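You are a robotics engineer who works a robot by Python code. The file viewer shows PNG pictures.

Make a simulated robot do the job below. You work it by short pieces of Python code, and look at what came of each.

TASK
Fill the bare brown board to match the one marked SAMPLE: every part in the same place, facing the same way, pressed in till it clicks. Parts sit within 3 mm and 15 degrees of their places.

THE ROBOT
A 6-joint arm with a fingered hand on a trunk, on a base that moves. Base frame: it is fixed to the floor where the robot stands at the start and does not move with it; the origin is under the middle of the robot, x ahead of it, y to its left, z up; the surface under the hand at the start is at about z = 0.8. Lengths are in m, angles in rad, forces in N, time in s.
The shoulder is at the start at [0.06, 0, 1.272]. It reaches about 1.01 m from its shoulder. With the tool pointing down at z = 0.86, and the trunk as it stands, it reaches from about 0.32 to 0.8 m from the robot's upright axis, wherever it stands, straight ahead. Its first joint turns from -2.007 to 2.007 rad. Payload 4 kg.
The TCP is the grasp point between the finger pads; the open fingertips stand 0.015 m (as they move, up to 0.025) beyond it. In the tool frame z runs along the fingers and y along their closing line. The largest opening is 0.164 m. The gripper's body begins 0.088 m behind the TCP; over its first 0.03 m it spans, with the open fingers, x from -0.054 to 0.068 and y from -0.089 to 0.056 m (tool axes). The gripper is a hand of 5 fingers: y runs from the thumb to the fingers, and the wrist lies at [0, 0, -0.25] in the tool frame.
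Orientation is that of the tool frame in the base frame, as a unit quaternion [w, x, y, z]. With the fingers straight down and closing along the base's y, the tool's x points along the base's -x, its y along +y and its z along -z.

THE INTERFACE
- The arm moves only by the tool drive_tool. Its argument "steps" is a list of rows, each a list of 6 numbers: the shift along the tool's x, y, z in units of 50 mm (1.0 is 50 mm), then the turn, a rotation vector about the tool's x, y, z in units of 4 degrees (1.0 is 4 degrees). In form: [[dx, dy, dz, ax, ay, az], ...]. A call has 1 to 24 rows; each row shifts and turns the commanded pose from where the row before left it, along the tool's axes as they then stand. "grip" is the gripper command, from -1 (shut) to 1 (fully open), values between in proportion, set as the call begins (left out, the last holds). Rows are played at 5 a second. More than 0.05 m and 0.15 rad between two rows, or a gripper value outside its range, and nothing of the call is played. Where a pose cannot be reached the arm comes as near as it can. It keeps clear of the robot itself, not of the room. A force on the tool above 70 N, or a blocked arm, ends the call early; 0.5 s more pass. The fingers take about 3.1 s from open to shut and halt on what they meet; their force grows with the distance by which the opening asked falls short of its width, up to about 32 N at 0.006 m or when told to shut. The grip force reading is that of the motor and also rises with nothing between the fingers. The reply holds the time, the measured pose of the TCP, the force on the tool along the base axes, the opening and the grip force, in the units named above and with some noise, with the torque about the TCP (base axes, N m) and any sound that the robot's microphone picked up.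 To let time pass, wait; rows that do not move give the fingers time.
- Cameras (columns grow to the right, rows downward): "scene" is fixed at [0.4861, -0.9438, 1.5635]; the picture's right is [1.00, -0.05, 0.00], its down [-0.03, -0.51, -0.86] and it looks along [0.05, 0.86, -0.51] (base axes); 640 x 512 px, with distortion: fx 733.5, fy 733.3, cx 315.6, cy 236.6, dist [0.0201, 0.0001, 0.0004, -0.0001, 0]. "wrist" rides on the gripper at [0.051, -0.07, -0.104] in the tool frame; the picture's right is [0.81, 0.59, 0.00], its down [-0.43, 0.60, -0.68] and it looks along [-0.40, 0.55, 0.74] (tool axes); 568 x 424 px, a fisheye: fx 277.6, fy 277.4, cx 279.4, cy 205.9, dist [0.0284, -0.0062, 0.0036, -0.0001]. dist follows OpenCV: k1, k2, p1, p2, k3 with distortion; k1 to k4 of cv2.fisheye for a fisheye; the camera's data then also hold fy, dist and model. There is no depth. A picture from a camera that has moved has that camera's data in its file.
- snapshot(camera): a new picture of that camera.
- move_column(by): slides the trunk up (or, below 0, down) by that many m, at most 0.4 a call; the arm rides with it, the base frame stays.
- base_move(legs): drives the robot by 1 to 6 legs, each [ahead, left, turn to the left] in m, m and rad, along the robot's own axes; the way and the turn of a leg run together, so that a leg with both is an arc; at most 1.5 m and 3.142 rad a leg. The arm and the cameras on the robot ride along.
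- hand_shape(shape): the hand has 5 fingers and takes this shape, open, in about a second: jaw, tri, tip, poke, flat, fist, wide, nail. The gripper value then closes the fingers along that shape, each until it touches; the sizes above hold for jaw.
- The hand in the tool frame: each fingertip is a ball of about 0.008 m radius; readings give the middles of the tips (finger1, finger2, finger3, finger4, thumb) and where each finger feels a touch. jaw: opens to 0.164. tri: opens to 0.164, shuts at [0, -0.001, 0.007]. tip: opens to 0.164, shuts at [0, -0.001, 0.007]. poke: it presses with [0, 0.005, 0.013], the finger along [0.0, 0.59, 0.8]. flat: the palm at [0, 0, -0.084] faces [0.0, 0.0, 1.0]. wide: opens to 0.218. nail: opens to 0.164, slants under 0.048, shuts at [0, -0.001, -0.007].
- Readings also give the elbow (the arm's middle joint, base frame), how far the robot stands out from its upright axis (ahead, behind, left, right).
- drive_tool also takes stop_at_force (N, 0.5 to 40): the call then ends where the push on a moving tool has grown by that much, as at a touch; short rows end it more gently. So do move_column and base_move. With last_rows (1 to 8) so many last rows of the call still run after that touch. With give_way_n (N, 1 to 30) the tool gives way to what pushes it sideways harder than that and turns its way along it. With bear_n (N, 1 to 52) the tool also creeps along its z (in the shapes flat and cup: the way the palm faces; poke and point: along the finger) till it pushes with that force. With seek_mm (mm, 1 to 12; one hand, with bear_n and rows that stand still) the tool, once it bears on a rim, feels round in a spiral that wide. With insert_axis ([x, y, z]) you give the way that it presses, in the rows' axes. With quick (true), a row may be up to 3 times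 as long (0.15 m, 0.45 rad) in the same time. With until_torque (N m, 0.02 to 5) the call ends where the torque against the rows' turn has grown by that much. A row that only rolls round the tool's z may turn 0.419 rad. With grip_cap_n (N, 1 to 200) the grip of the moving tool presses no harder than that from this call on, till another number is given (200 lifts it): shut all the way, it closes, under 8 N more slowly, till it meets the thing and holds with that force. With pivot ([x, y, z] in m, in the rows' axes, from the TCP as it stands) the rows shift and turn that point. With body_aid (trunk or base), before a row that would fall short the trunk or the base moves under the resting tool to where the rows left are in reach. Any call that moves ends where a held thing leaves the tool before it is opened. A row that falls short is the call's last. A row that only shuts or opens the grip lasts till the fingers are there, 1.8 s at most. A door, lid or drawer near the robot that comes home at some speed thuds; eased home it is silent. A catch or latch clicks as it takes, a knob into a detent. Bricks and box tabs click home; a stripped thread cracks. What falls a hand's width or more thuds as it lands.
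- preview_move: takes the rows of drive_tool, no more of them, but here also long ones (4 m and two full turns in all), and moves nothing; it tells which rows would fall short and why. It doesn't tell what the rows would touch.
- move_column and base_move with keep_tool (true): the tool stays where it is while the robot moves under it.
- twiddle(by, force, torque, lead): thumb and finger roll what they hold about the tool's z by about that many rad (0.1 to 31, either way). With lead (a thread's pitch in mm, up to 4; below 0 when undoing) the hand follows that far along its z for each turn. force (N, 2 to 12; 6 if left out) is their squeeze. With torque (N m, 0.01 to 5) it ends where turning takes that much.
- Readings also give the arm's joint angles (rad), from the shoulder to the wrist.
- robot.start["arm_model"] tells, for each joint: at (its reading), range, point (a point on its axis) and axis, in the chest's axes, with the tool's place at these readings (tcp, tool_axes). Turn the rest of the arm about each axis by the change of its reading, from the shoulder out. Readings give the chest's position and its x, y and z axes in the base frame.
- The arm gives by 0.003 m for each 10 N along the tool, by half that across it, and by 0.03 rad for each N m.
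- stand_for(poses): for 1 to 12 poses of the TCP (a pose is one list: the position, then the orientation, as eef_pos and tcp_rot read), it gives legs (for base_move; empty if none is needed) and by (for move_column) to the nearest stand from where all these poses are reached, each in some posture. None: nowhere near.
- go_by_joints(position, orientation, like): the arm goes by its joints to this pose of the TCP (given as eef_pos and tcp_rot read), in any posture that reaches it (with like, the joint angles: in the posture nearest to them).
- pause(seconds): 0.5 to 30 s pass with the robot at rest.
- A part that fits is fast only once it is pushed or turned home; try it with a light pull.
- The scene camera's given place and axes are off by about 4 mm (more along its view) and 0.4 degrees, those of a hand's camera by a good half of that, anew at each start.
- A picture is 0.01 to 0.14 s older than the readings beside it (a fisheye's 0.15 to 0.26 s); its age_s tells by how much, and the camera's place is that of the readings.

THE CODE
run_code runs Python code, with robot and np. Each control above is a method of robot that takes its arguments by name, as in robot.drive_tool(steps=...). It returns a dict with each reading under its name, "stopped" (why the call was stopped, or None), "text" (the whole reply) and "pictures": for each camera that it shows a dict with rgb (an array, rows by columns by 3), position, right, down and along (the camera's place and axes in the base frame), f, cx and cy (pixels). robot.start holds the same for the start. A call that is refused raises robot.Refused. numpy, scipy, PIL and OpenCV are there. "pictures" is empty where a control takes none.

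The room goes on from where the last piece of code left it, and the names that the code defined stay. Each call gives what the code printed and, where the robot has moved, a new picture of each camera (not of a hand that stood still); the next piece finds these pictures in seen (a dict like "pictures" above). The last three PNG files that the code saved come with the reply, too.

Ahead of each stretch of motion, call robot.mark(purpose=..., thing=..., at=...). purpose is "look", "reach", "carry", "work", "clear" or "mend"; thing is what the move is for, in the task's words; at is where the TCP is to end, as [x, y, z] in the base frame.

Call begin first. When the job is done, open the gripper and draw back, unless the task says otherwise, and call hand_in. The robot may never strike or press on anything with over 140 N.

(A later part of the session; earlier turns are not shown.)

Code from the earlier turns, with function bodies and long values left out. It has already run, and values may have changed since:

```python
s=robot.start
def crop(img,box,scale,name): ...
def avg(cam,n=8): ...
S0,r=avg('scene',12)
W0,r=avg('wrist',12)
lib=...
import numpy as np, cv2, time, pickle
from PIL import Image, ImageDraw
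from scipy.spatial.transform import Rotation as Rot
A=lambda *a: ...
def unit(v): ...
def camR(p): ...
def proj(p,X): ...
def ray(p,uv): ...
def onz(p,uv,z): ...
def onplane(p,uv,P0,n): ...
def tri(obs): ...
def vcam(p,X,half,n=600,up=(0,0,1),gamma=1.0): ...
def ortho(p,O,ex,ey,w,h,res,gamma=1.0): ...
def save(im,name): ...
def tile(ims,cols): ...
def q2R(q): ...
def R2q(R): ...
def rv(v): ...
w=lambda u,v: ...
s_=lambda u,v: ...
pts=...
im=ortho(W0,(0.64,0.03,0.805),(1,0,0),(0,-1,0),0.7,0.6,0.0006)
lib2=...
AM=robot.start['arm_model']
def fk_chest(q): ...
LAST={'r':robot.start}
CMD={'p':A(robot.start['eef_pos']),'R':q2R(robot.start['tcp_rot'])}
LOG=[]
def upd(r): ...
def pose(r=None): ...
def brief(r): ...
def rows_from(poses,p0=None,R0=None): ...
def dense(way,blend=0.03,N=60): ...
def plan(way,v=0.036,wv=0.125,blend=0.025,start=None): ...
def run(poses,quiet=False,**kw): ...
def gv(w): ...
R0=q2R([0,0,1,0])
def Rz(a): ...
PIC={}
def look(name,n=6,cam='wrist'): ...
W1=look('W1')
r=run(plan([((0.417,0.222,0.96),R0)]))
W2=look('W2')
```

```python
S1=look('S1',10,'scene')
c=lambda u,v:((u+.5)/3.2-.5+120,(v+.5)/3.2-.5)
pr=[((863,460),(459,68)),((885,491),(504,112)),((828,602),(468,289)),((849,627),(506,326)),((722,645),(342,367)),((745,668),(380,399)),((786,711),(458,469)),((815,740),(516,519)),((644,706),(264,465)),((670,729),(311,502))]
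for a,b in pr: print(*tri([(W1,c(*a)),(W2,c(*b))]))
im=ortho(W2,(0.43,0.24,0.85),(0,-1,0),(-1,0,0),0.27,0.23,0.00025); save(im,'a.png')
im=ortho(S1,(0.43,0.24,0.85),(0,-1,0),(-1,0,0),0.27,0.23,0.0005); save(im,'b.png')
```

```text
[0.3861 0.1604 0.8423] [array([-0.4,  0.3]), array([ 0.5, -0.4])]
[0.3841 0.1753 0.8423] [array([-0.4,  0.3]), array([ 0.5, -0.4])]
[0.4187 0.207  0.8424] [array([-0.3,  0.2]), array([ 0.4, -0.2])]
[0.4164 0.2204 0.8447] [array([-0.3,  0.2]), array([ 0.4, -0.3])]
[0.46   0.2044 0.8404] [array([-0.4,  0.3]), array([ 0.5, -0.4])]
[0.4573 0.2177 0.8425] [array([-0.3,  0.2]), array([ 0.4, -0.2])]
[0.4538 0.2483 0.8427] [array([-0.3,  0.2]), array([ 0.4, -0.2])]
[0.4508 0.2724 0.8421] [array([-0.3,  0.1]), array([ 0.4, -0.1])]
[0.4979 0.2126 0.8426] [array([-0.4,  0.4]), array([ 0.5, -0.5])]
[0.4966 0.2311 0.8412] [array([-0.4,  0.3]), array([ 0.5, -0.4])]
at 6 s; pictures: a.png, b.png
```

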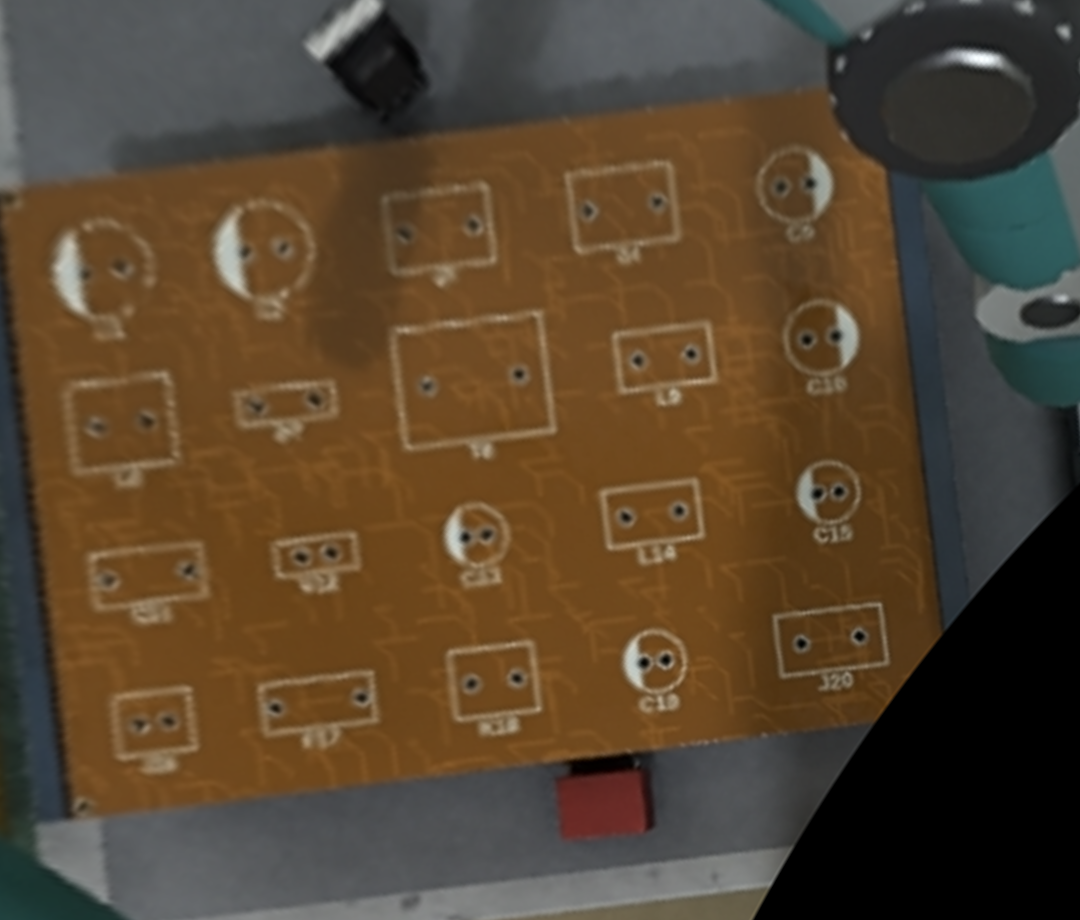

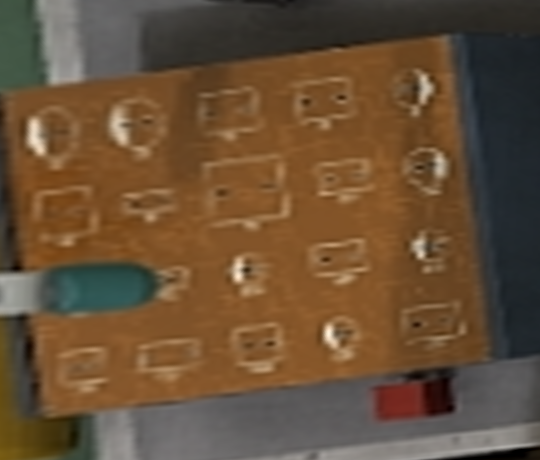

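```python
for n,uv in dict(p1a=(376,205),p1b=(338,133),p2a=(483,402),bin1=(195,221),bin2=(255,216),bat=(297,182),red=(240,170),wall1=(545,320),wall2=(440,185),edge1=(200,500),edge2=(178,130)).items(): print(n,onz(S1,uv,0.8))
# poster top corners: in the vertical plane through the bottom corner, square to the bottom edge
a=onz(S1,(376,205),0.8); b=onz(S1,(338,133),0.8); n=unit(b-a)
print('poster1 top',onplane(S1,(452,83),a,n),onplane(S1,(396,33),b,n))
a2=onz(S1,(483,402),0.8); b2=onz(S1,(540,511),0.8); n2=unit(b2-a2); print('poster2',a2,b2,onplane(S1,(613,240),a2,n2))
for p in (W1,W2):
    print(p['R'].T@(p['position']-p['tcp']), p['cmd'][1].T@(p['position']-p['cmd'][0])); print(camR(p)@p['R'])
print(W0['R'].T@(W0['position']-W0['tcp'])); print(camR(W0)@R0)
```

```text
p1a [0.6975 0.479  0.8   ]
p1b [0.647  0.8943 0.8   ]
p2a [ 0.7778 -0.1458  0.8   ]
bin1 [0.3045 0.428  0.8   ]
bin2 [0.4313 0.4431 0.8   ]
bat [0.5269 0.603  0.8   ]
red [0.3913 0.6759 0.8   ]
wall1 [0.9341 0.0464 0.8   ]
wall2 [0.8584 0.5691 0.8   ]
edge1 [ 0.3741 -0.3011  0.8   ]
edge2 [0.2147 0.9385 0.8   ]
poster1 top [0.8451 0.4969 1.0696] [0.792  0.912  1.0614]
poster2 [ 0.7778 -0.1458  0.8   ] [ 0.8    -0.3406  0.8   ] [ 0.9252 -0.129   1.0644]
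[ 0.0513 -0.0677 -0.1036] [ 0.0509 -0.0689 -0.1054]
[[ 0.8091  0.5876 -0.0039]
 [-0.4349  0.5946 -0.6762]
 [-0.3951  0.5489  0.7368]]
[ 0.0492 -0.0688 -0.1035] [ 0.051  -0.0688 -0.1049]
[[ 0.8092  0.5875  0.0007]
 [-0.4316  0.5953 -0.6777]
 [-0.3986  0.5481  0.7353]]
[ 0.0501 -0.0697 -0.1038]
[[ 0.8091  0.5876 -0.0006]
 [-0.4323  0.5948 -0.6777]
 [-0.398   0.5486  0.7353]]
at 6 s; pictures: none, as the robot has not moved
```

```python
Rs=Rz(7)@rv([0,-np.radians(25),0]); ns=Rs[:,2]
Rl=Rs@Rz(-54)@R0
pl=A(0.69,0.24,0.863)+0.088*ns
print(pl,Rl)
ps=plan([(pl,Rl)])
print(robot.preview_move(steps=rows_from(ps))['text'])
robot.mark(purpose='look',thing='SAMPLE board',at=list(pl))
r=run(ps); W3=look('W3',8)
crop(W3['rgb'],(120,0,440,300),3.6,'a.png')
```

```text
[0.6531 0.2355 0.9428] [[-0.6273  0.6561  0.4195]
 [ 0.7381  0.6728  0.0515]
 [-0.2484  0.3419 -0.9063]]
every row is in reach
fingertips at the last pose, as now bent (base frame): [[0.552, 0.293, 0.913], [0.669, 0.324, 0.949], [0.736, 0.245, 0.976], [0.693, 0.126, 0.969], [0.595, 0.175, 0.907]]
t 8.2 p [0.652  0.2361 0.9439] err mm [-1.1  0.6  1.1] deg [-0.1  0.1 -0.1] F [0.8, -0.6, 0.7] w 0.1639 gf 0.1 stop None {"joints allow a turn about the tool's z of": [2.618, -3.316]}
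at 8 s; pictures: scene, wrist, a.png
```

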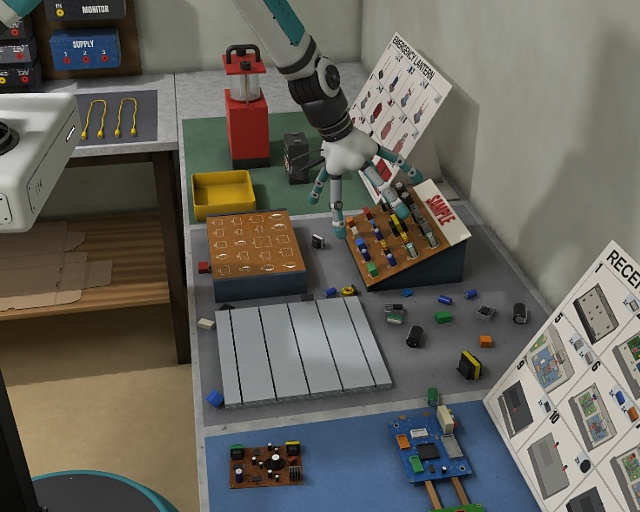

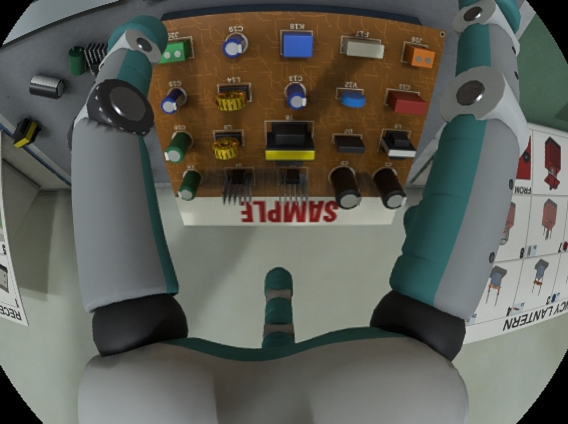

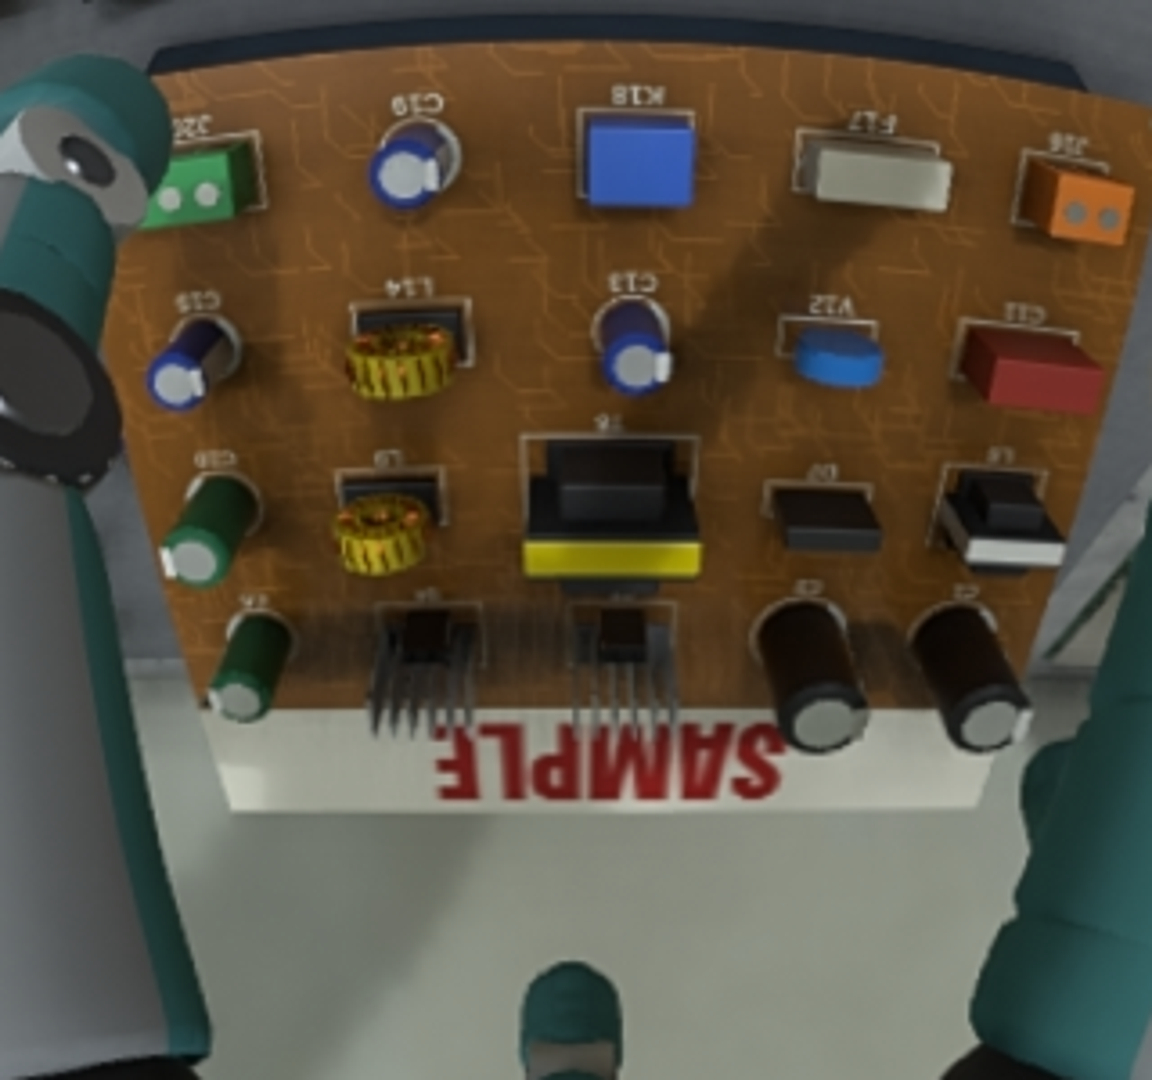

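```python
W3=look('W3',16); S2=look('S2',10,'scene')
im=(255*(W3['rgb']/255.)**0.65).astype(np.uint8)
a=Image.fromarray(im).crop((150,15,300,215)).resize((900,1200),Image.LANCZOS).rotate(180)
b=Image.fromarray(im).crop((290,15,440,215)).resize((900,1200),Image.LANCZOS).rotate(180)
save(np.hstack([np.array(b),np.array(a)]),'a.png')
c3=lambda u,v:((u+.5)/3.6-.5+120,(v+.5)/3.6-.5)
# plane of the sample from points seen in two views
print(tri([(W3,c3(229,810)),(W0,w(428,712)),(S0,s_(933,240))]))
print(tri([(W3,c3(978,806)),(W0,w(712,851)),(S0,s_(803,60))]))
print(tri([(W3,(442.5,34)),(W2,c(328,799))]))
print(tri([(W3,c3(1075,212)),(W2,c(259,828))]))
print(tri([(W3,c3(407,175)),(W1,c(352,839))]))
print(tri([(W3,c3(176,384)),(W1,c(207,847))]))
print(tri([(W3,c3(633,368)),(W1,c(371,931))]))
```

```text
(array([0.8196, 0.1508, 0.9093]), [array([0. , 0.5]), array([0.3, 0.8]), array([-0. ,  1.4])])
(array([0.7926, 0.3787, 0.9085]), [array([0.1, 1.2]), array([0.7, 0.3]), array([0.7, 1.3])])
(array([0.615 , 0.3558, 0.8186]), [array([-0.4, -0.2]), array([0.1, 0.2])])
(array([0.6285, 0.3313, 0.8442]), [array([0.4, 0.1]), array([-0.1, -0.1])])
(array([0.6408, 0.2052, 0.8475]), [array([ 0.5, -0.9]), array([-0.4,  0.2])])
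(array([0.681 , 0.1591, 0.8641]), [array([ 0.3, -0.9]), array([-0.3,  0.3])])
(array([0.6697, 0.2501, 0.8638]), [array([ 0.7, -1.8]), array([-0.7,  0.6])])
at 8 s; pictures: a.png
```

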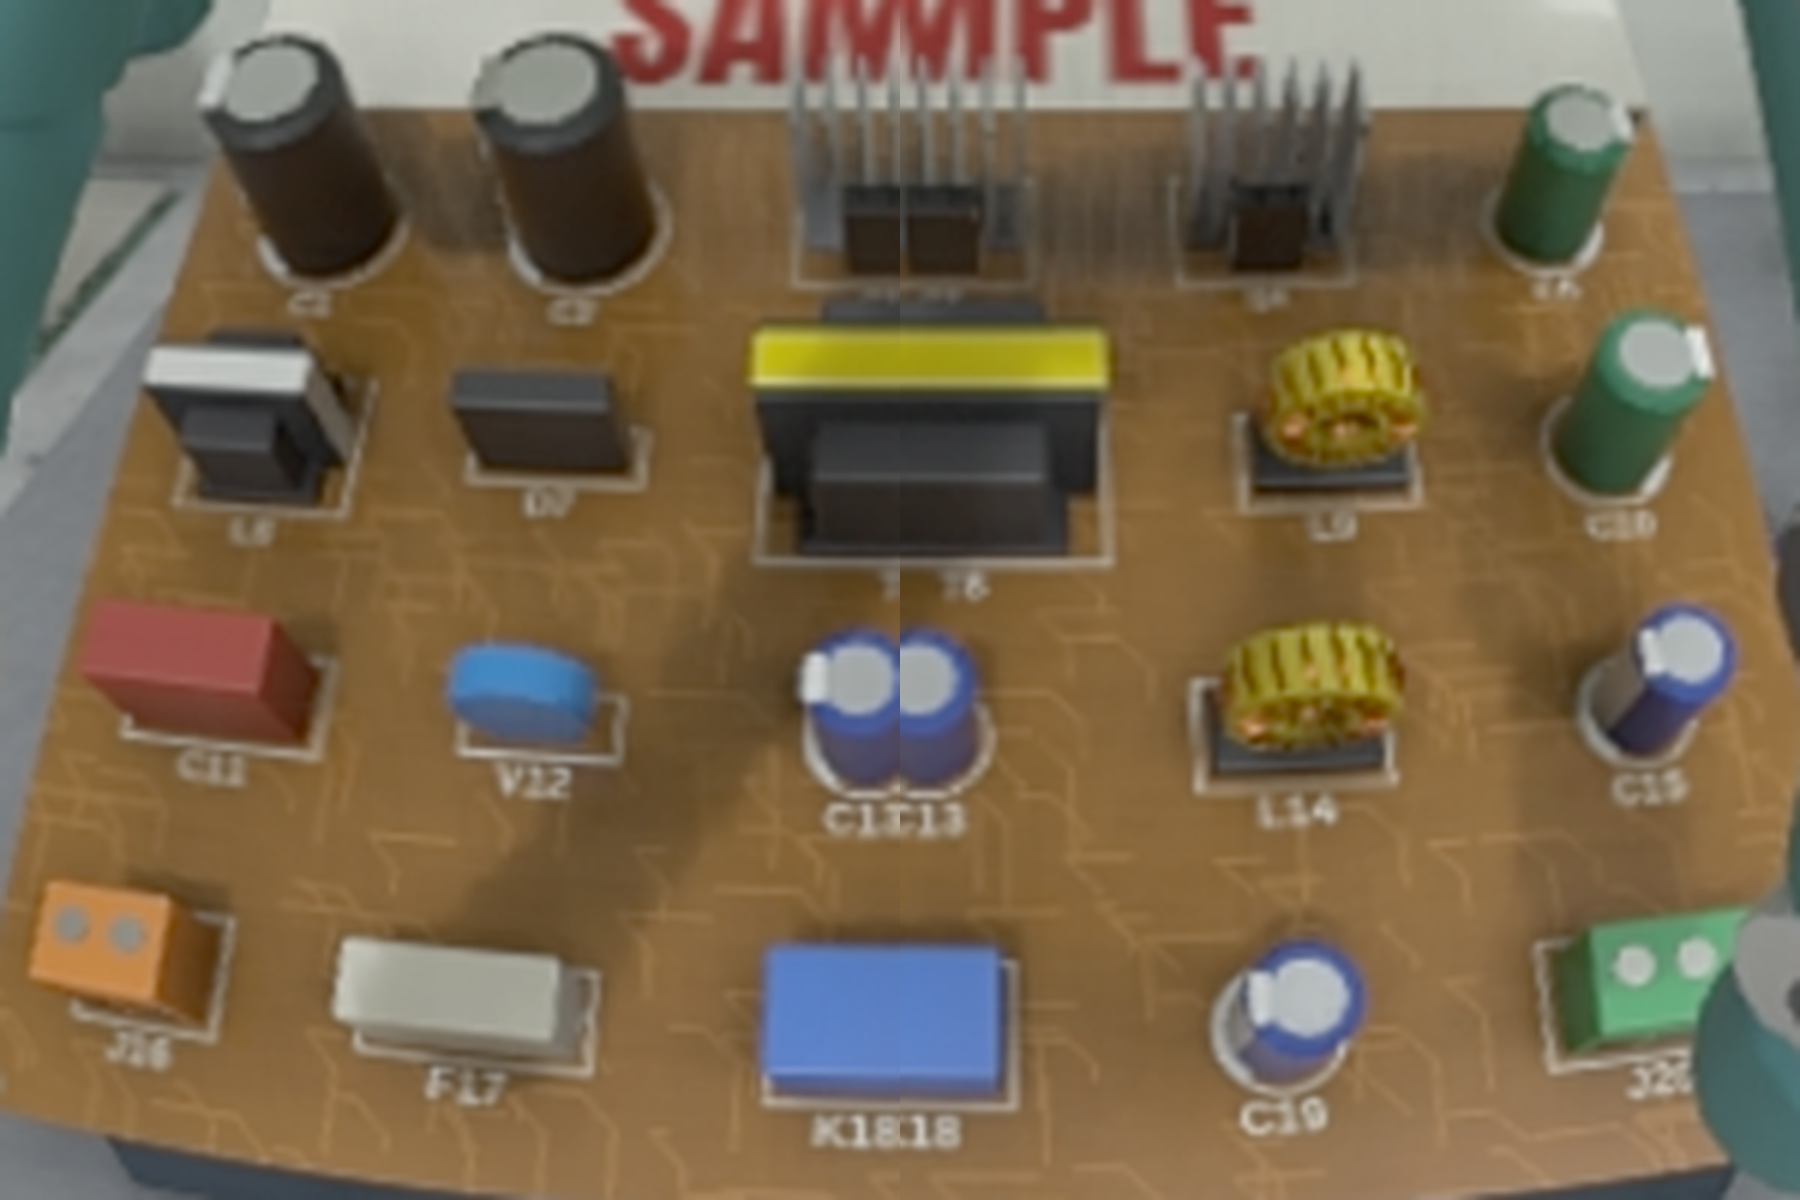

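```python
Rl=rv([0,-np.radians(8),0])@Rz(-58)@R0
pl=A(0.74,0.015,0.90)
ps=plan([((0.66,0.13,0.955),Rz(3)@rv([0,-np.radians(16),0])@Rz(-54)@R0),(pl,Rl)],blend=0.05)
print(robot.preview_move(steps=rows_from(ps))['text'])
robot.mark(purpose='look',thing='loose parts',at=list(pl))
r=run(ps); W4=look('W4',10)
im=(255*(W4['rgb']/255.)**0.7).astype(np.uint8)
crop(im,(130,0,430,270),4,'a.png')
g=0.6
save(tile([vcam(W1,(0.63,0.16,0.832),0.02,400,gamma=g)['rgb'],vcam(W2,(0.628,0.33,0.837),0.02,400,gamma=g)['rgb'],vcam(W3,(0.63,0.16,0.832),0.02,400,gamma=g)['rgb']],3),'b.png')
```

```text
every row is in reach
fingertips at the last pose, as now bent (base frame): [[0.647, 0.091, 0.899], [0.773, 0.098, 0.899], [0.829, 0.008, 0.907], [0.765, -0.101, 0.916], [0.664, -0.033, 0.884]]
t 10.3 p [0.7378 0.0132 0.9004] err mm [-2.2 -1.8  0.4] deg [0.4 0.2 0.3] F [-0.1, -0.2, -0.9] w 0.1639 gf 0.1 stop None {"joints allow a turn about the tool's z of": [3.491, -2.443]}
at 10 s; pictures: scene, wrist, a.png, b.png
```

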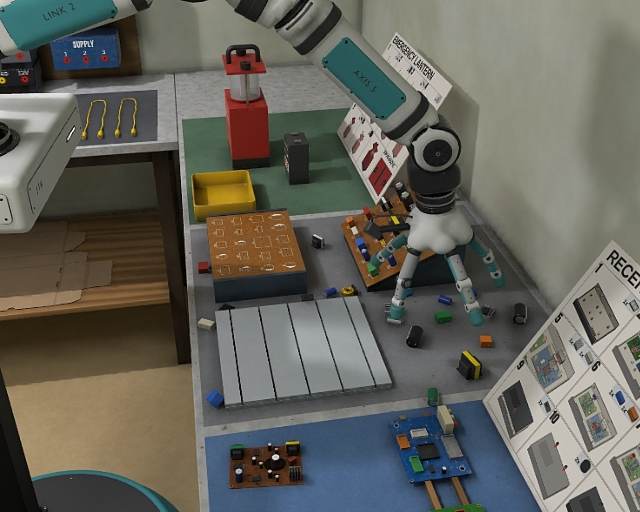

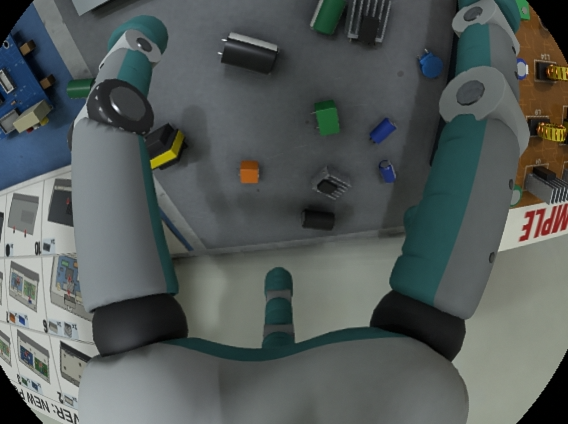

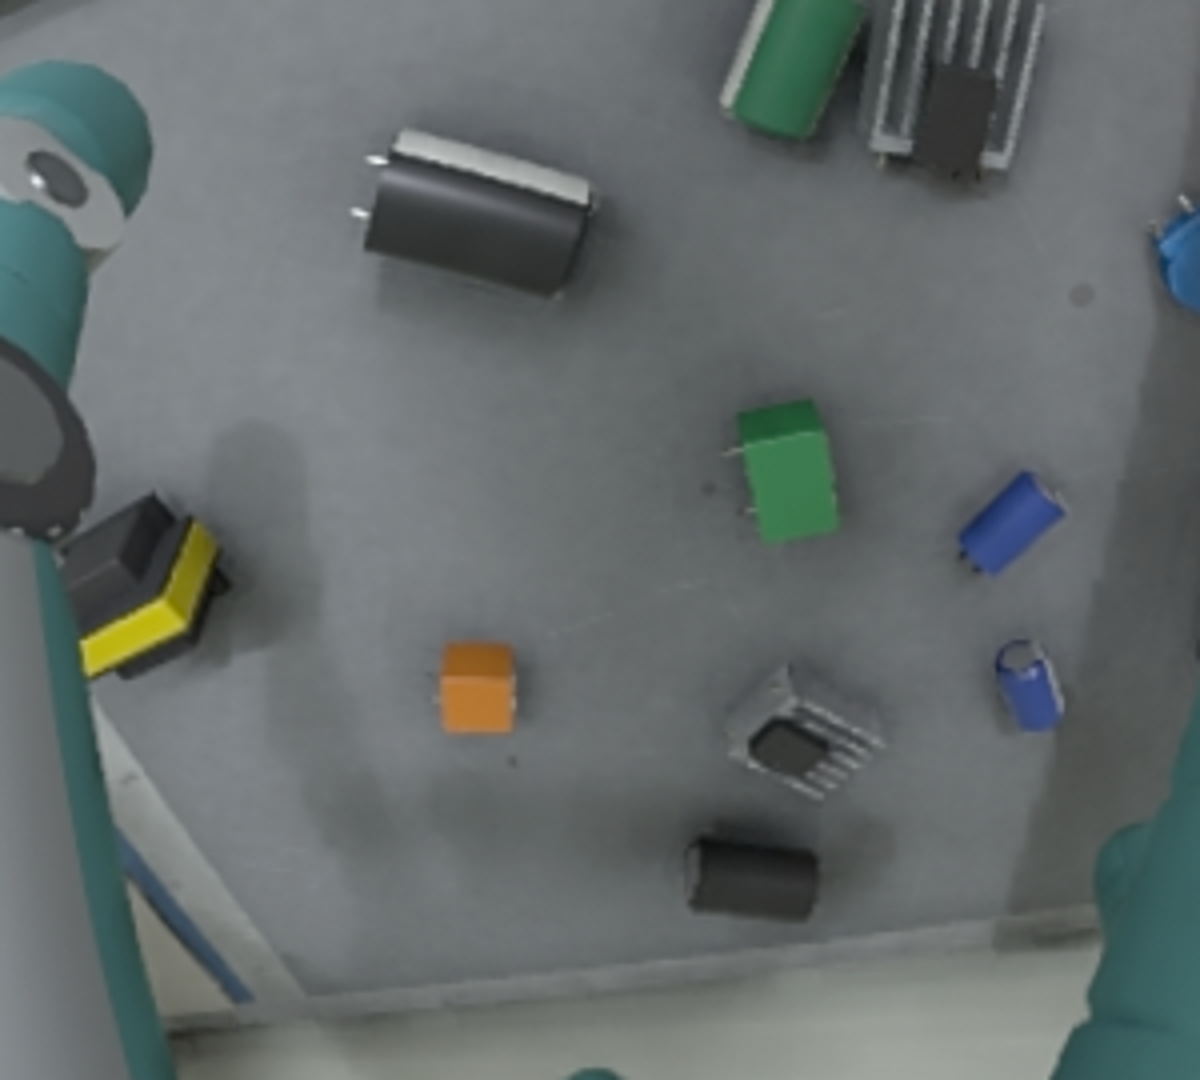

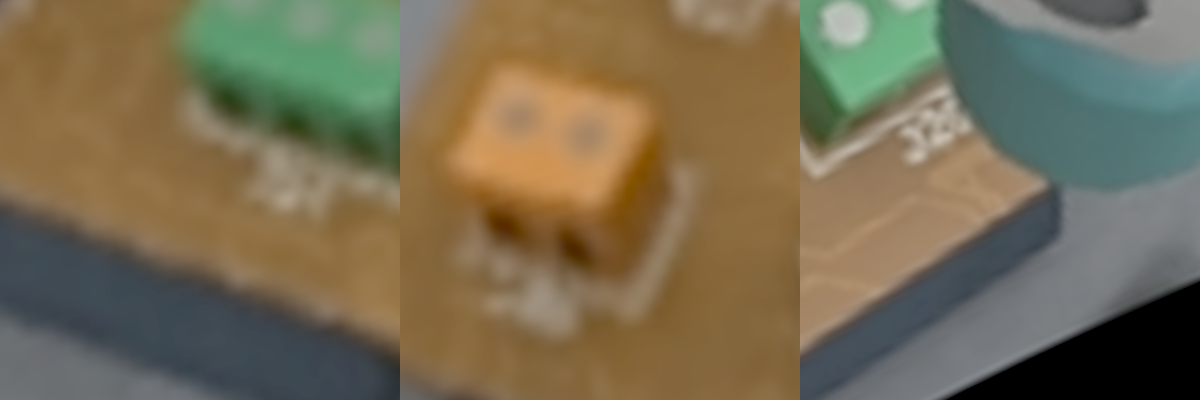

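```python
c4=lambda u,v:((u+.5)/4-.5+130,(v+.5)/4-.5)
print(onz(W4,c4(380,195),0.81),onz(W4,c4(585,240),0.81))
pl=A(0.705,0.0,0.885); Rl=Rz(-108)@R0
robot.mark(purpose='reach',thing='black capacitor',at=list(pl))
ps=plan([(pl,Rl)],wv=0.085)
print(len(ps))
r=run(ps,grip=gv(0.04)); print(r['text'])
S3=look('S3',6,'scene'); crop(S3['rgb'],(320,130,520,370),4,'a.png')
```

```text
[ 0.6937 -0.017   0.81  ] [0.7053 0.0156 0.81  ]
12
t 13.1 p [ 0.7044 -0.0007  0.8873] err mm [-0.6 -0.7  2.3] deg [-0.1  0.1  0. ] F [0.3, 0.2, -1.6] w 0.0423 gf 6.6 stop None {"joints allow a turn about the tool's z of": [2.618, -3.316]}
t: 13.1
eef_pos: [0.7044, -0.0007, 0.8873]
tcp_rot: [0.0, 0.809, 0.588, -0.001]
wrist_force: [0.3, 0.2, -1.6]
moment: [0.01, 0.01, -0.01]
width: 0.0423
grasp_force: 6.6
shape: tip
fingertips: [[0.1105, -0.0362, -0.0085], [0.0126, 0.019, 0.0039], [-0.0135, 0.0181, 0.0044], [-0.1114, -0.0353, -0.0087], [0.0, -0.0237, 0.004]]
joint angles: [0.002, 1.091, 0.0, 1.276, 0.0, 0.771, 0.312]
elbow: [0.3892, 0.001, 1.3978]
joints allow a turn about the tool's z of: [2.618, -3.316]
trunk travel left (down, up): [-0.8, 0.19]
robot x, y, heading: [0.0, 0.0025, -0.002]
stands out: [0.771, 0.308, 0.308, 0.308]
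chest position: [0.003, 0.0014, 1.2722]
chest axes: [[1.0, 0.0, -0.0023], [0.0, 1.0, -0.0009], [0.0023, 0.0009, 1.0]]
at 13 s; pictures: scene, wrist, a.png
```

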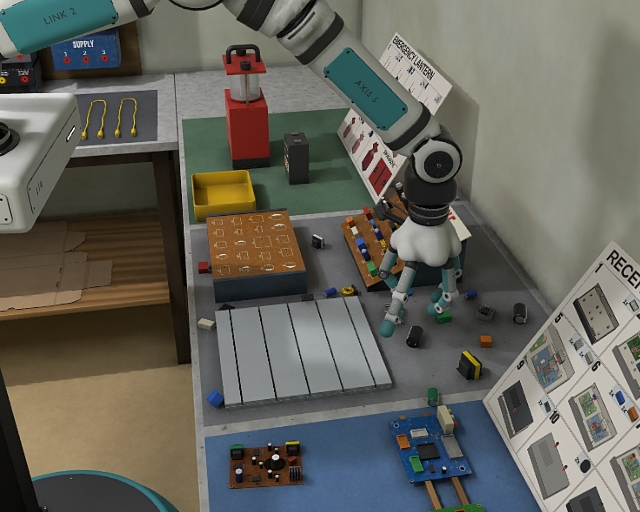

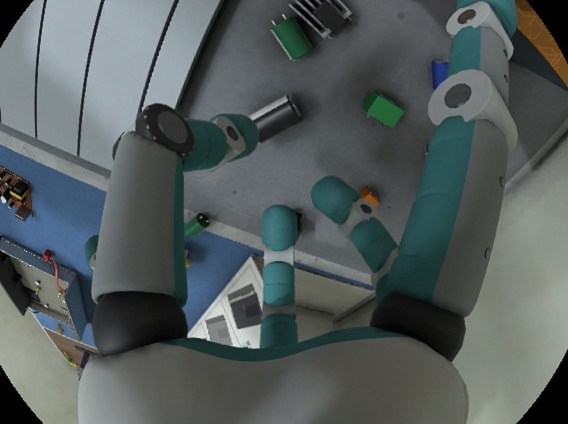

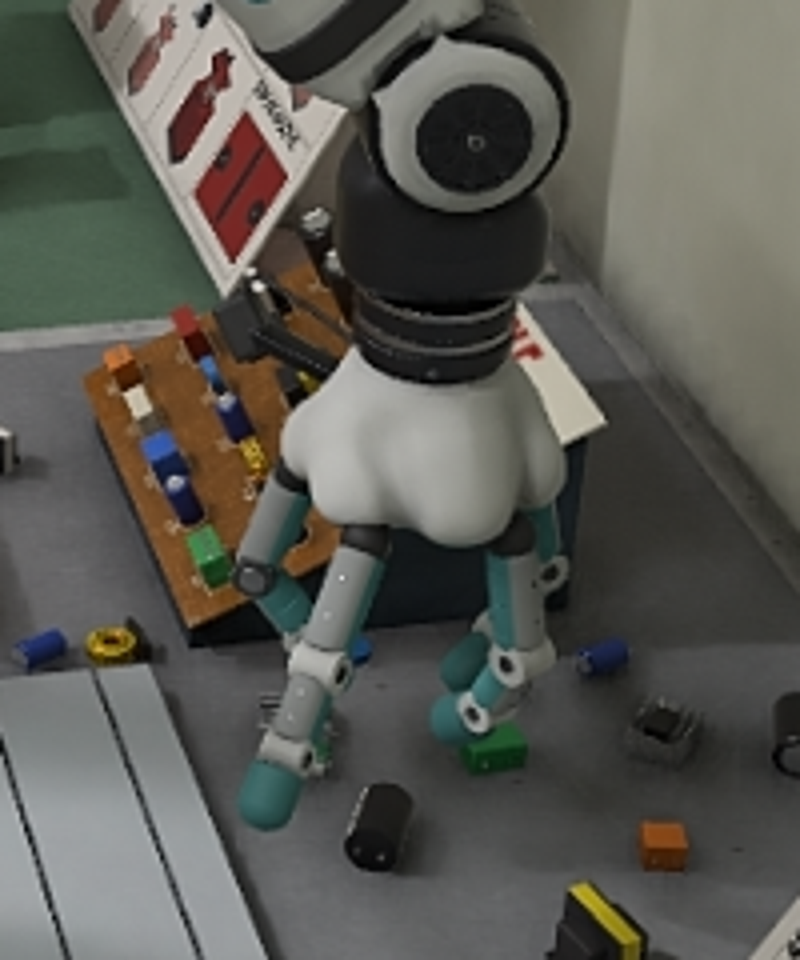

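```python
r=upd(robot.pause(seconds=0.5)); print(r['text'])
W5=look('W5',10)
print(W5['R'].T@(W5['position']-W5['tcp'])); print(camR(W5)@W5['R'])
def overlay(q,circ=(),pts=(),lines=(),col=(255,255,0)):
    im=q['rgb'].copy()
    for X,rad in circ:
        al=unit(X-q['position']); e1=unit(np.cross(al,[0.3,0.2,1])); e2=np.cross(al,e1)
        t=np.linspace(0,2*np.pi,48); P=proj(q,X+rad*(np.cos(t)[:,None]*e1+np.sin(t)[:,None]*e2))
        cv2.polylines(im,[np.round(P*16).astype(np.int32)],True,col,1,cv2.LINE_AA,4)
    for X in pts:
        u=proj(q,X); cv2.circle(im,tuple(int(k) for k in np.round(u*16)),32,(255,0,0),-1,cv2.LINE_AA,4)
    for L in lines:
        P=proj(q,np.array(L)); cv2.polylines(im,[np.round(P*16).astype(np.int32)],False,col,1,cv2.LINE_AA,4)
    return im
p,R=pose(); T=p+A(r['fingertips'])@R.T
q=vcam(W5,p+R@A(0,0,0.007),0.05,800,up=R@A(0.4,-0.55,0.7),gamma=0.7)
save(overlay(q,[(t,0.008) for t in T[[1,2,4]]],T[[1,2,4]]),'a.png')
```

```text
t: 13.6
eef_pos: [0.704, -0.0012, 0.8868]
tcp_rot: [0.0, 0.808, 0.589, -0.001]
wrist_force: [-0.1, 0.3, 0.4]
mean force: [-0.07, 0.49, -0.08]
moment: [-0.01, 0.0, 0.0]
width: 0.0397
grasp_force: 0.2
shape: tip
fingertips: [[0.1105, -0.0362, -0.0085], [0.0166, 0.0221, 0.0064], [-0.0162, 0.0225, 0.0053], [-0.1114, -0.0353, -0.0087], [0.0004, -0.0285, 0.0073]]
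joint angles: [0.002, 1.091, 0.0, 1.278, 0.0, 0.771, 0.311]
elbow: [0.3892, 0.001, 1.3978]
trunk travel left (down, up): [-0.8, 0.19]
robot x, y, heading: [0.0, 0.0025, -0.002]
stands out: [0.772, 0.308, 0.308, 0.308]
chest position: [0.003, 0.0014, 1.2722]
chest axes: [[1.0, 0.0, -0.0023], [0.0, 1.0, -0.0009], [0.0023, 0.0009, 1.0]]
[ 0.0525 -0.0707 -0.1037]
[[ 0.8087  0.5882 -0.0023]
 [-0.4334  0.5931 -0.6785]
 [-0.3977  0.5498  0.7346]]
at 14 s; pictures: scene, wrist, a.png
```

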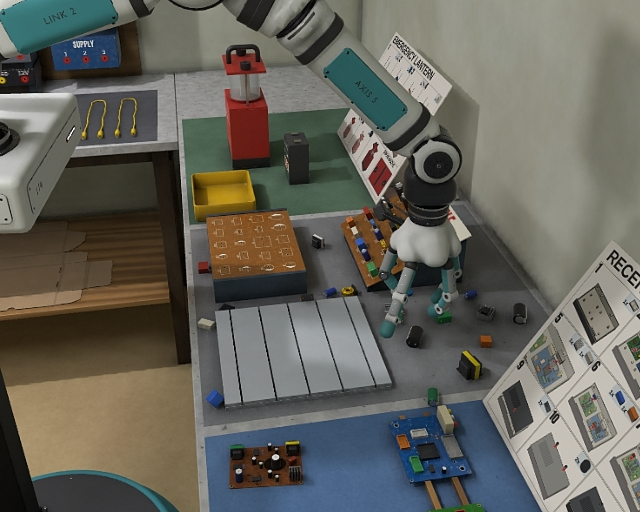

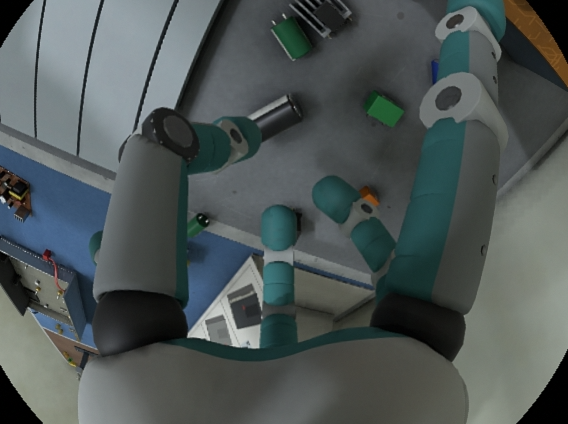

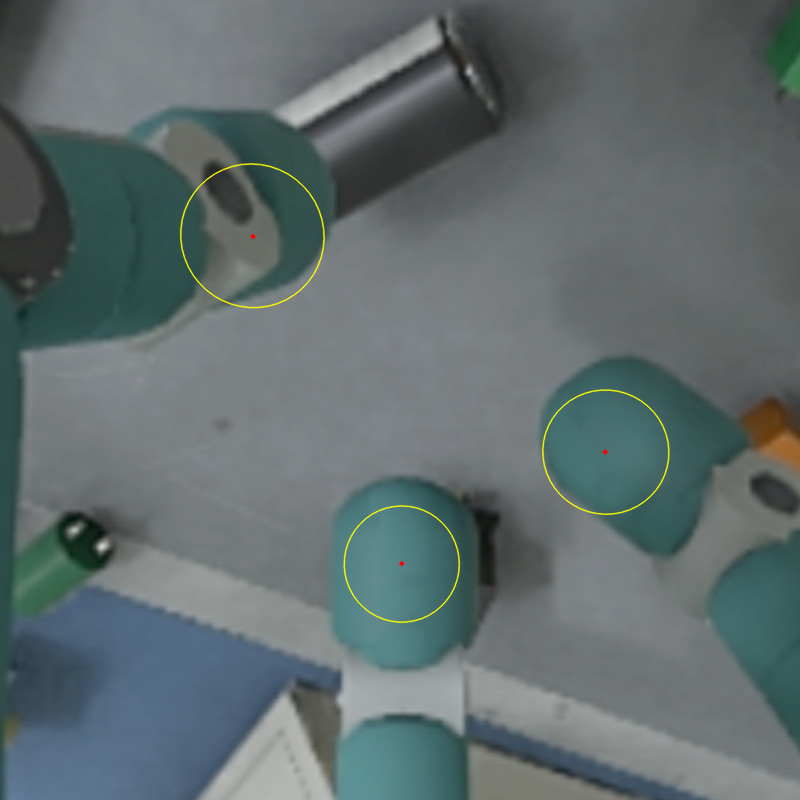

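```python
ps_=[robot.snapshot(camera='wrist')['pictures']['wrist'] for i in range(6)]
print(np.array([p['position'] for p in ps_]).std(0), np.array([p['along'] for p in ps_]).std(0))
print(np.array([p['position'] for p in ps_]))
ims=[ortho(p,(0.70,0.0,0.80),(0,-1,0),(-1,0,0),0.36,0.40,0.0006,0.7) for p in (W4,W5,W0)]
save(tile(ims,3),'a.png')
Os=A(0.69,0.24,0.852); exs=Rs@A(0,-1,0); eys=Rs@A(-1,0,0)
ims=[ortho(p,Os,exs,eys,0.26,0.2,0.0004,0.7) for p in (W3,W1,W2,W4)]
save(tile(ims,2),'b.png')
```

```text
[0. 0. 0.] [0. 0. 0.]
[[0.6529 0.0705 0.9905]
 [0.6529 0.0705 0.9905]
 [0.6529 0.0705 0.9905]
 [0.6529 0.0705 0.9905]
 [0.6529 0.0705 0.9905]
 [0.6529 0.0705 0.9905]]
at 14 s; pictures: a.png, b.png
```

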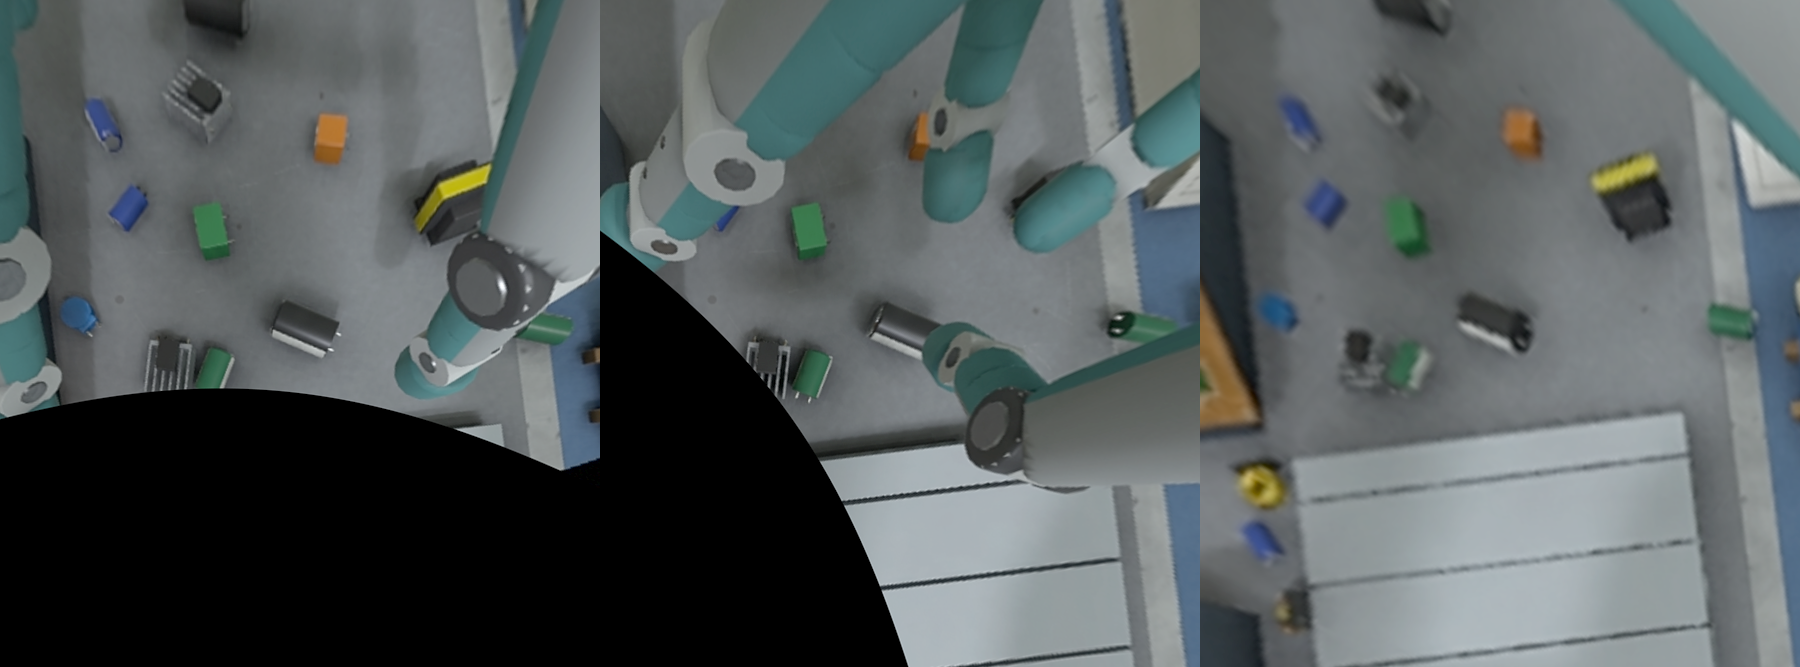

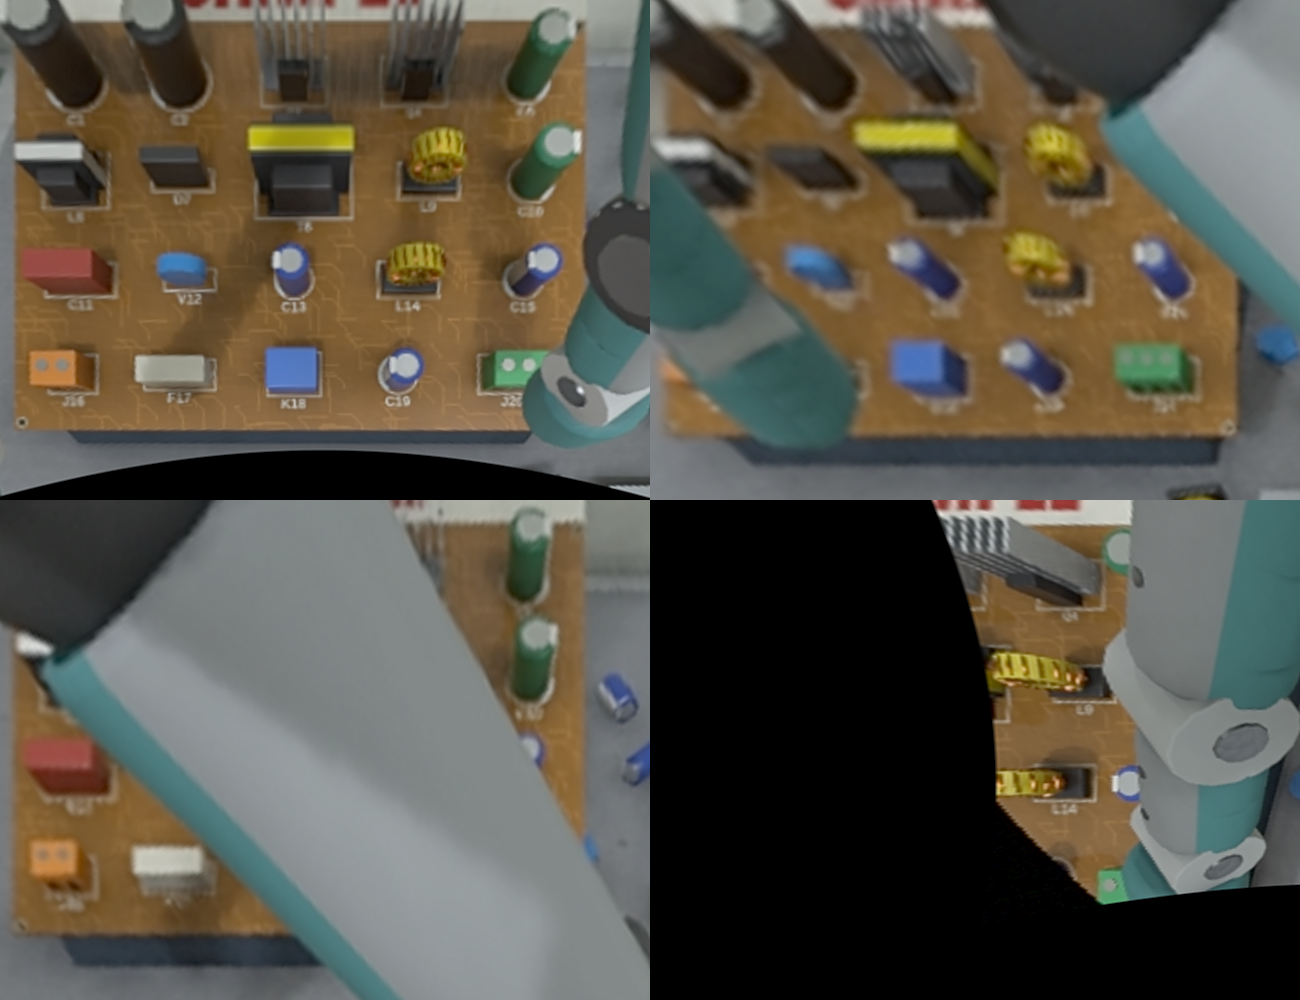

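```python
lib3=r'''
def gray(im): return im.astype(np.float32).mean(2)
def match(views,X,ex,ey,size=0.012,search=0.006,res=0.0002,minc=0.6):
    X=A(X); ex=A(ex); ey=A(ey); ref=views[0]; out=[(ref,proj(PIC[ref],X),1.)]
    for v in views[1:]:
        p=PIC[v]; sg=max(np.linalg.norm(p['position']-X)/p['f']*0.4/res,1)
        t=cv2.GaussianBlur(gray(ortho(PIC[ref],X,ex,ey,size,size,res)),(0,0),sg)
        s=gray(ortho(p,X,ex,ey,size+2*search,size+2*search,res))
        m=cv2.matchTemplate(s,t,cv2.TM_CCOEFF_NORMED); _,c,_,(i,j)=cv2.minMaxLoc(m)
        if c<minc or i in (0,m.shape[1]-1) or j in (0,m.shape[0]-1): continue
        di=.5*(m[j,i-1]-m[j,i+1])/(m[j,i-1]-2*m[j,i]+m[j,i+1]); dj=.5*(m[j-1,i]-m[j+1,i])/(m[j-1,i]-2*m[j,i]+m[j+1,i])
        Y=X+ex*(i+di-(m.shape[1]-1)/2)*res+ey*(j+dj-(m.shape[0]-1)/2)*res
        out.append((v,proj(p,Y),c))
    return out
def corr(p,x):
    """x: rotation (3) and shift (3) in the camera's own axes"""
    q=dict(p); R=camR(p); R2=rv(x[:3]).T@R
    q['position']=p['position']+R.T@x[3:6]; q['right'],q['down'],q['along']=R2
    return q
'''
open('lib3.py','w').write(lib3); exec(lib3)
for k in ['W0','W1','W2','W3','W4','W5']:
    p=PIC[k]
    if 'cmd' in p: print(k,p['cmd'][1].T@(p['position']-p['cmd'][0]),p['R'].T@(p['position']-p['tcp']))
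FE=[]
EX,EY=A(0,-1,0),A(-1,0,0)
def add(name,views,X,ex=EX,ey=EY,**kw):
    o=match(views,X,ex,ey,**kw); print(name,[(v,round(float(c),2)) for v,u,c in o])
    if len(o)>1: FE.append((name,A(X),o))
# board outlines
bo=lambda u,v:A(0.43-(v-459.5)*0.00025,0.24-(u-539.5)*0.00025,0.85)
OUT={'C1':(103,270),'C2':(263,250),'Q3':(440,229),'Q4':(623,206),'C5':(796,185),'L6':(122,423),'D7':(286,403),'T8':(473,380),'L9':(664,357),'C10':(821,338),'C11':(148,576),'V12':(316,554),'C13':(476,536),'L14':(652,514),'C15':(828,492),'J16':(154,722),'F17':(318,702),'K18':(494,681),'C19':(654,661),'J20':(830,640)}
for k,uv in OUT.items():
    X=onz(W2,proj(W2,bo(*uv)),0.843)
    vs=['W2','S2']+(['W1'] if k in ('C2','Q3','Q4','C5','T8','L9','C10','L14','C15','C19','J20','D7','C1') else [])+(['W0'] if k in ('C5','Q4','C10') else [])
    add(k,vs,X,size=0.03,search=0.012,res=0.0003)
ma=lambda u,v:A(0.70-(v-333)*0.0006,-(u-299.5)*0.0006,0.80)
add('speck1',['W5','W4','W0','S2'],ma(712-600,299),size=0.012,search=0.01)
add('speck2',['W5','W0','S2'],ma(1035-600,311),size=0.012,search=0.01)
add('speck3',['W4','S2'],ma(322,95),size=0.012,search=0.01)
so=lambda u,v:Os+exs*(u-324.5)*0.0004+eys*(v-249.5)*0.0004
for k,uv,vs in [('sh1',(21,422),['W3','W2']),('sK18',(292,403),['W3','W1']),('sC19',(398,402),['W3','W1']),('sL14',(408,306),['W3','W4','W1']),('sL9',(428,207),['W3','W4']),('sC13',(292,307),['W3','W1'])]:
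    add(k,vs,so(*uv),exs,eys,size=0.013,search=0.009)
for k,X,vs,ref,uv in [('pl_far',None,['W1','W0','S2'],W1,c(254,637)),('pl_farL',None,['W1','S2'],W1,c(777,208)),('s1',None,['W1','S2'],W1,c(587,350)),('s2',None,['W1','S2','W0'],W1,c(474,444))]:
    add(k,vs,onz(ref,uv,0.812),size=0.014,search=0.012)
for k,uv in [('n1',(1118-600,559)),('n2',(1130-600,647))]:
    add(k,['W5','W0','S2'],onz(W5,proj(W5,ma(*uv)),0.812),size=0.014,search=0.012)
add('pl_near',['W4','W0','S2'],onz(W4,proj(W4,ma(501,425)),0.812),size=0.012,search=0.012)
```

```text
W1 [ 0.0509 -0.0689 -0.1054] [ 0.0513 -0.0677 -0.1036]
W2 [ 0.051  -0.0688 -0.1049] [ 0.0492 -0.0688 -0.1035]
W3 [ 0.052  -0.0693 -0.1047] [ 0.051  -0.0699 -0.103 ]
W4 [ 0.051  -0.0729 -0.1049] [ 0.0525 -0.0699 -0.1039]
W5 [ 0.0509 -0.0713 -0.1055] [ 0.0525 -0.0707 -0.1037]
C1 [('W2', 1.0), ('S2', 0.96), ('W1', 0.96)]
C2 [('W2', 1.0), ('S2', 0.92), ('W1', 0.97)]
Q3 [('W2', 1.0), ('S2', 0.64), ('W1', 0.75)]
Q4 [('W2', 1.0), ('S2', 0.77), ('W1', 0.88), ('W0', 0.83)]
C5 [('W2', 1.0), ('S2', 0.89), ('W1', 0.93), ('W0', 0.88)]
L6 [('W2', 1.0), ('S2', 0.83)]
D7 [('W2', 1.0), ('S2', 0.84), ('W1', 0.91)]
T8 [('W2', 1.0), ('S2', 0.68), ('W1', 0.87)]
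L9 [('W2', 1.0), ('S2', 0.84), ('W1', 0.89)]
C10 [('W2', 1.0), ('S2', 0.84), ('W1', 0.92), ('W0', 0.84)]
C11 [('W2', 1.0), ('S2', 0.78)]
V12 [('W2', 1.0), ('S2', 0.82)]
C13 [('W2', 1.0), ('S2', 0.92)]
L14 [('W2', 1.0), ('S2', 0.83), ('W1', 0.93)]
C15 [('W2', 1.0), ('S2', 0.87), ('W1', 0.96)]
J16 [('W2', 1.0), ('S2', 0.83)]
F17 [('W2', 1.0), ('S2', 0.88)]
K18 [('W2', 1.0), ('S2', 0.85)]
C19 [('W2', 1.0), ('S2', 0.93), ('W1', 0.97)]
J20 [('W2', 1.0), ('S2', 0.73), ('W1', 0.94)]
speck1 [('W5', 1.0), ('W4', 0.94), ('W0', 0.86), ('S2', 0.94)]
speck2 [('W5', 1.0), ('W0', 0.94), ('S2', 0.97)]
speck3 [('W4', 1.0), ('S2', 0.75)]
sh1 [('W3', 1.0), ('W2', 0.63)]
sK18 [('W3', 1.0), ('W1', 0.77)]
sC19 [('W3', 1.0), ('W1', 0.87)]
sL14 [('W3', 1.0), ('W4', 0.89), ('W1', 0.9)]
sL9 [('W3', 1.0), ('W4', 0.89)]
sC13 [('W3', 1.0), ('W1', 0.89)]
pl_far [('W1', 1.0), ('W0', 0.97), ('S2', 0.94)]
pl_farL [('W1', 1.0), ('S2', 0.97)]
s1 [('W1', 1.0), ('S2', 0.97)]
s2 [('W1', 1.0), ('S2', 0.96), ('W0', 0.97)]
n1 [('W5', 1.0), ('W0', 0.82), ('S2', 0.94)]
n2 [('W5', 1.0), ('W0', 0.85), ('S2', 0.96)]
pl_near [('W4', 1.0), ('W0', 0.98), ('S2', 0.96)]
at 14 s; pictures: none, as the robot has not moved
```

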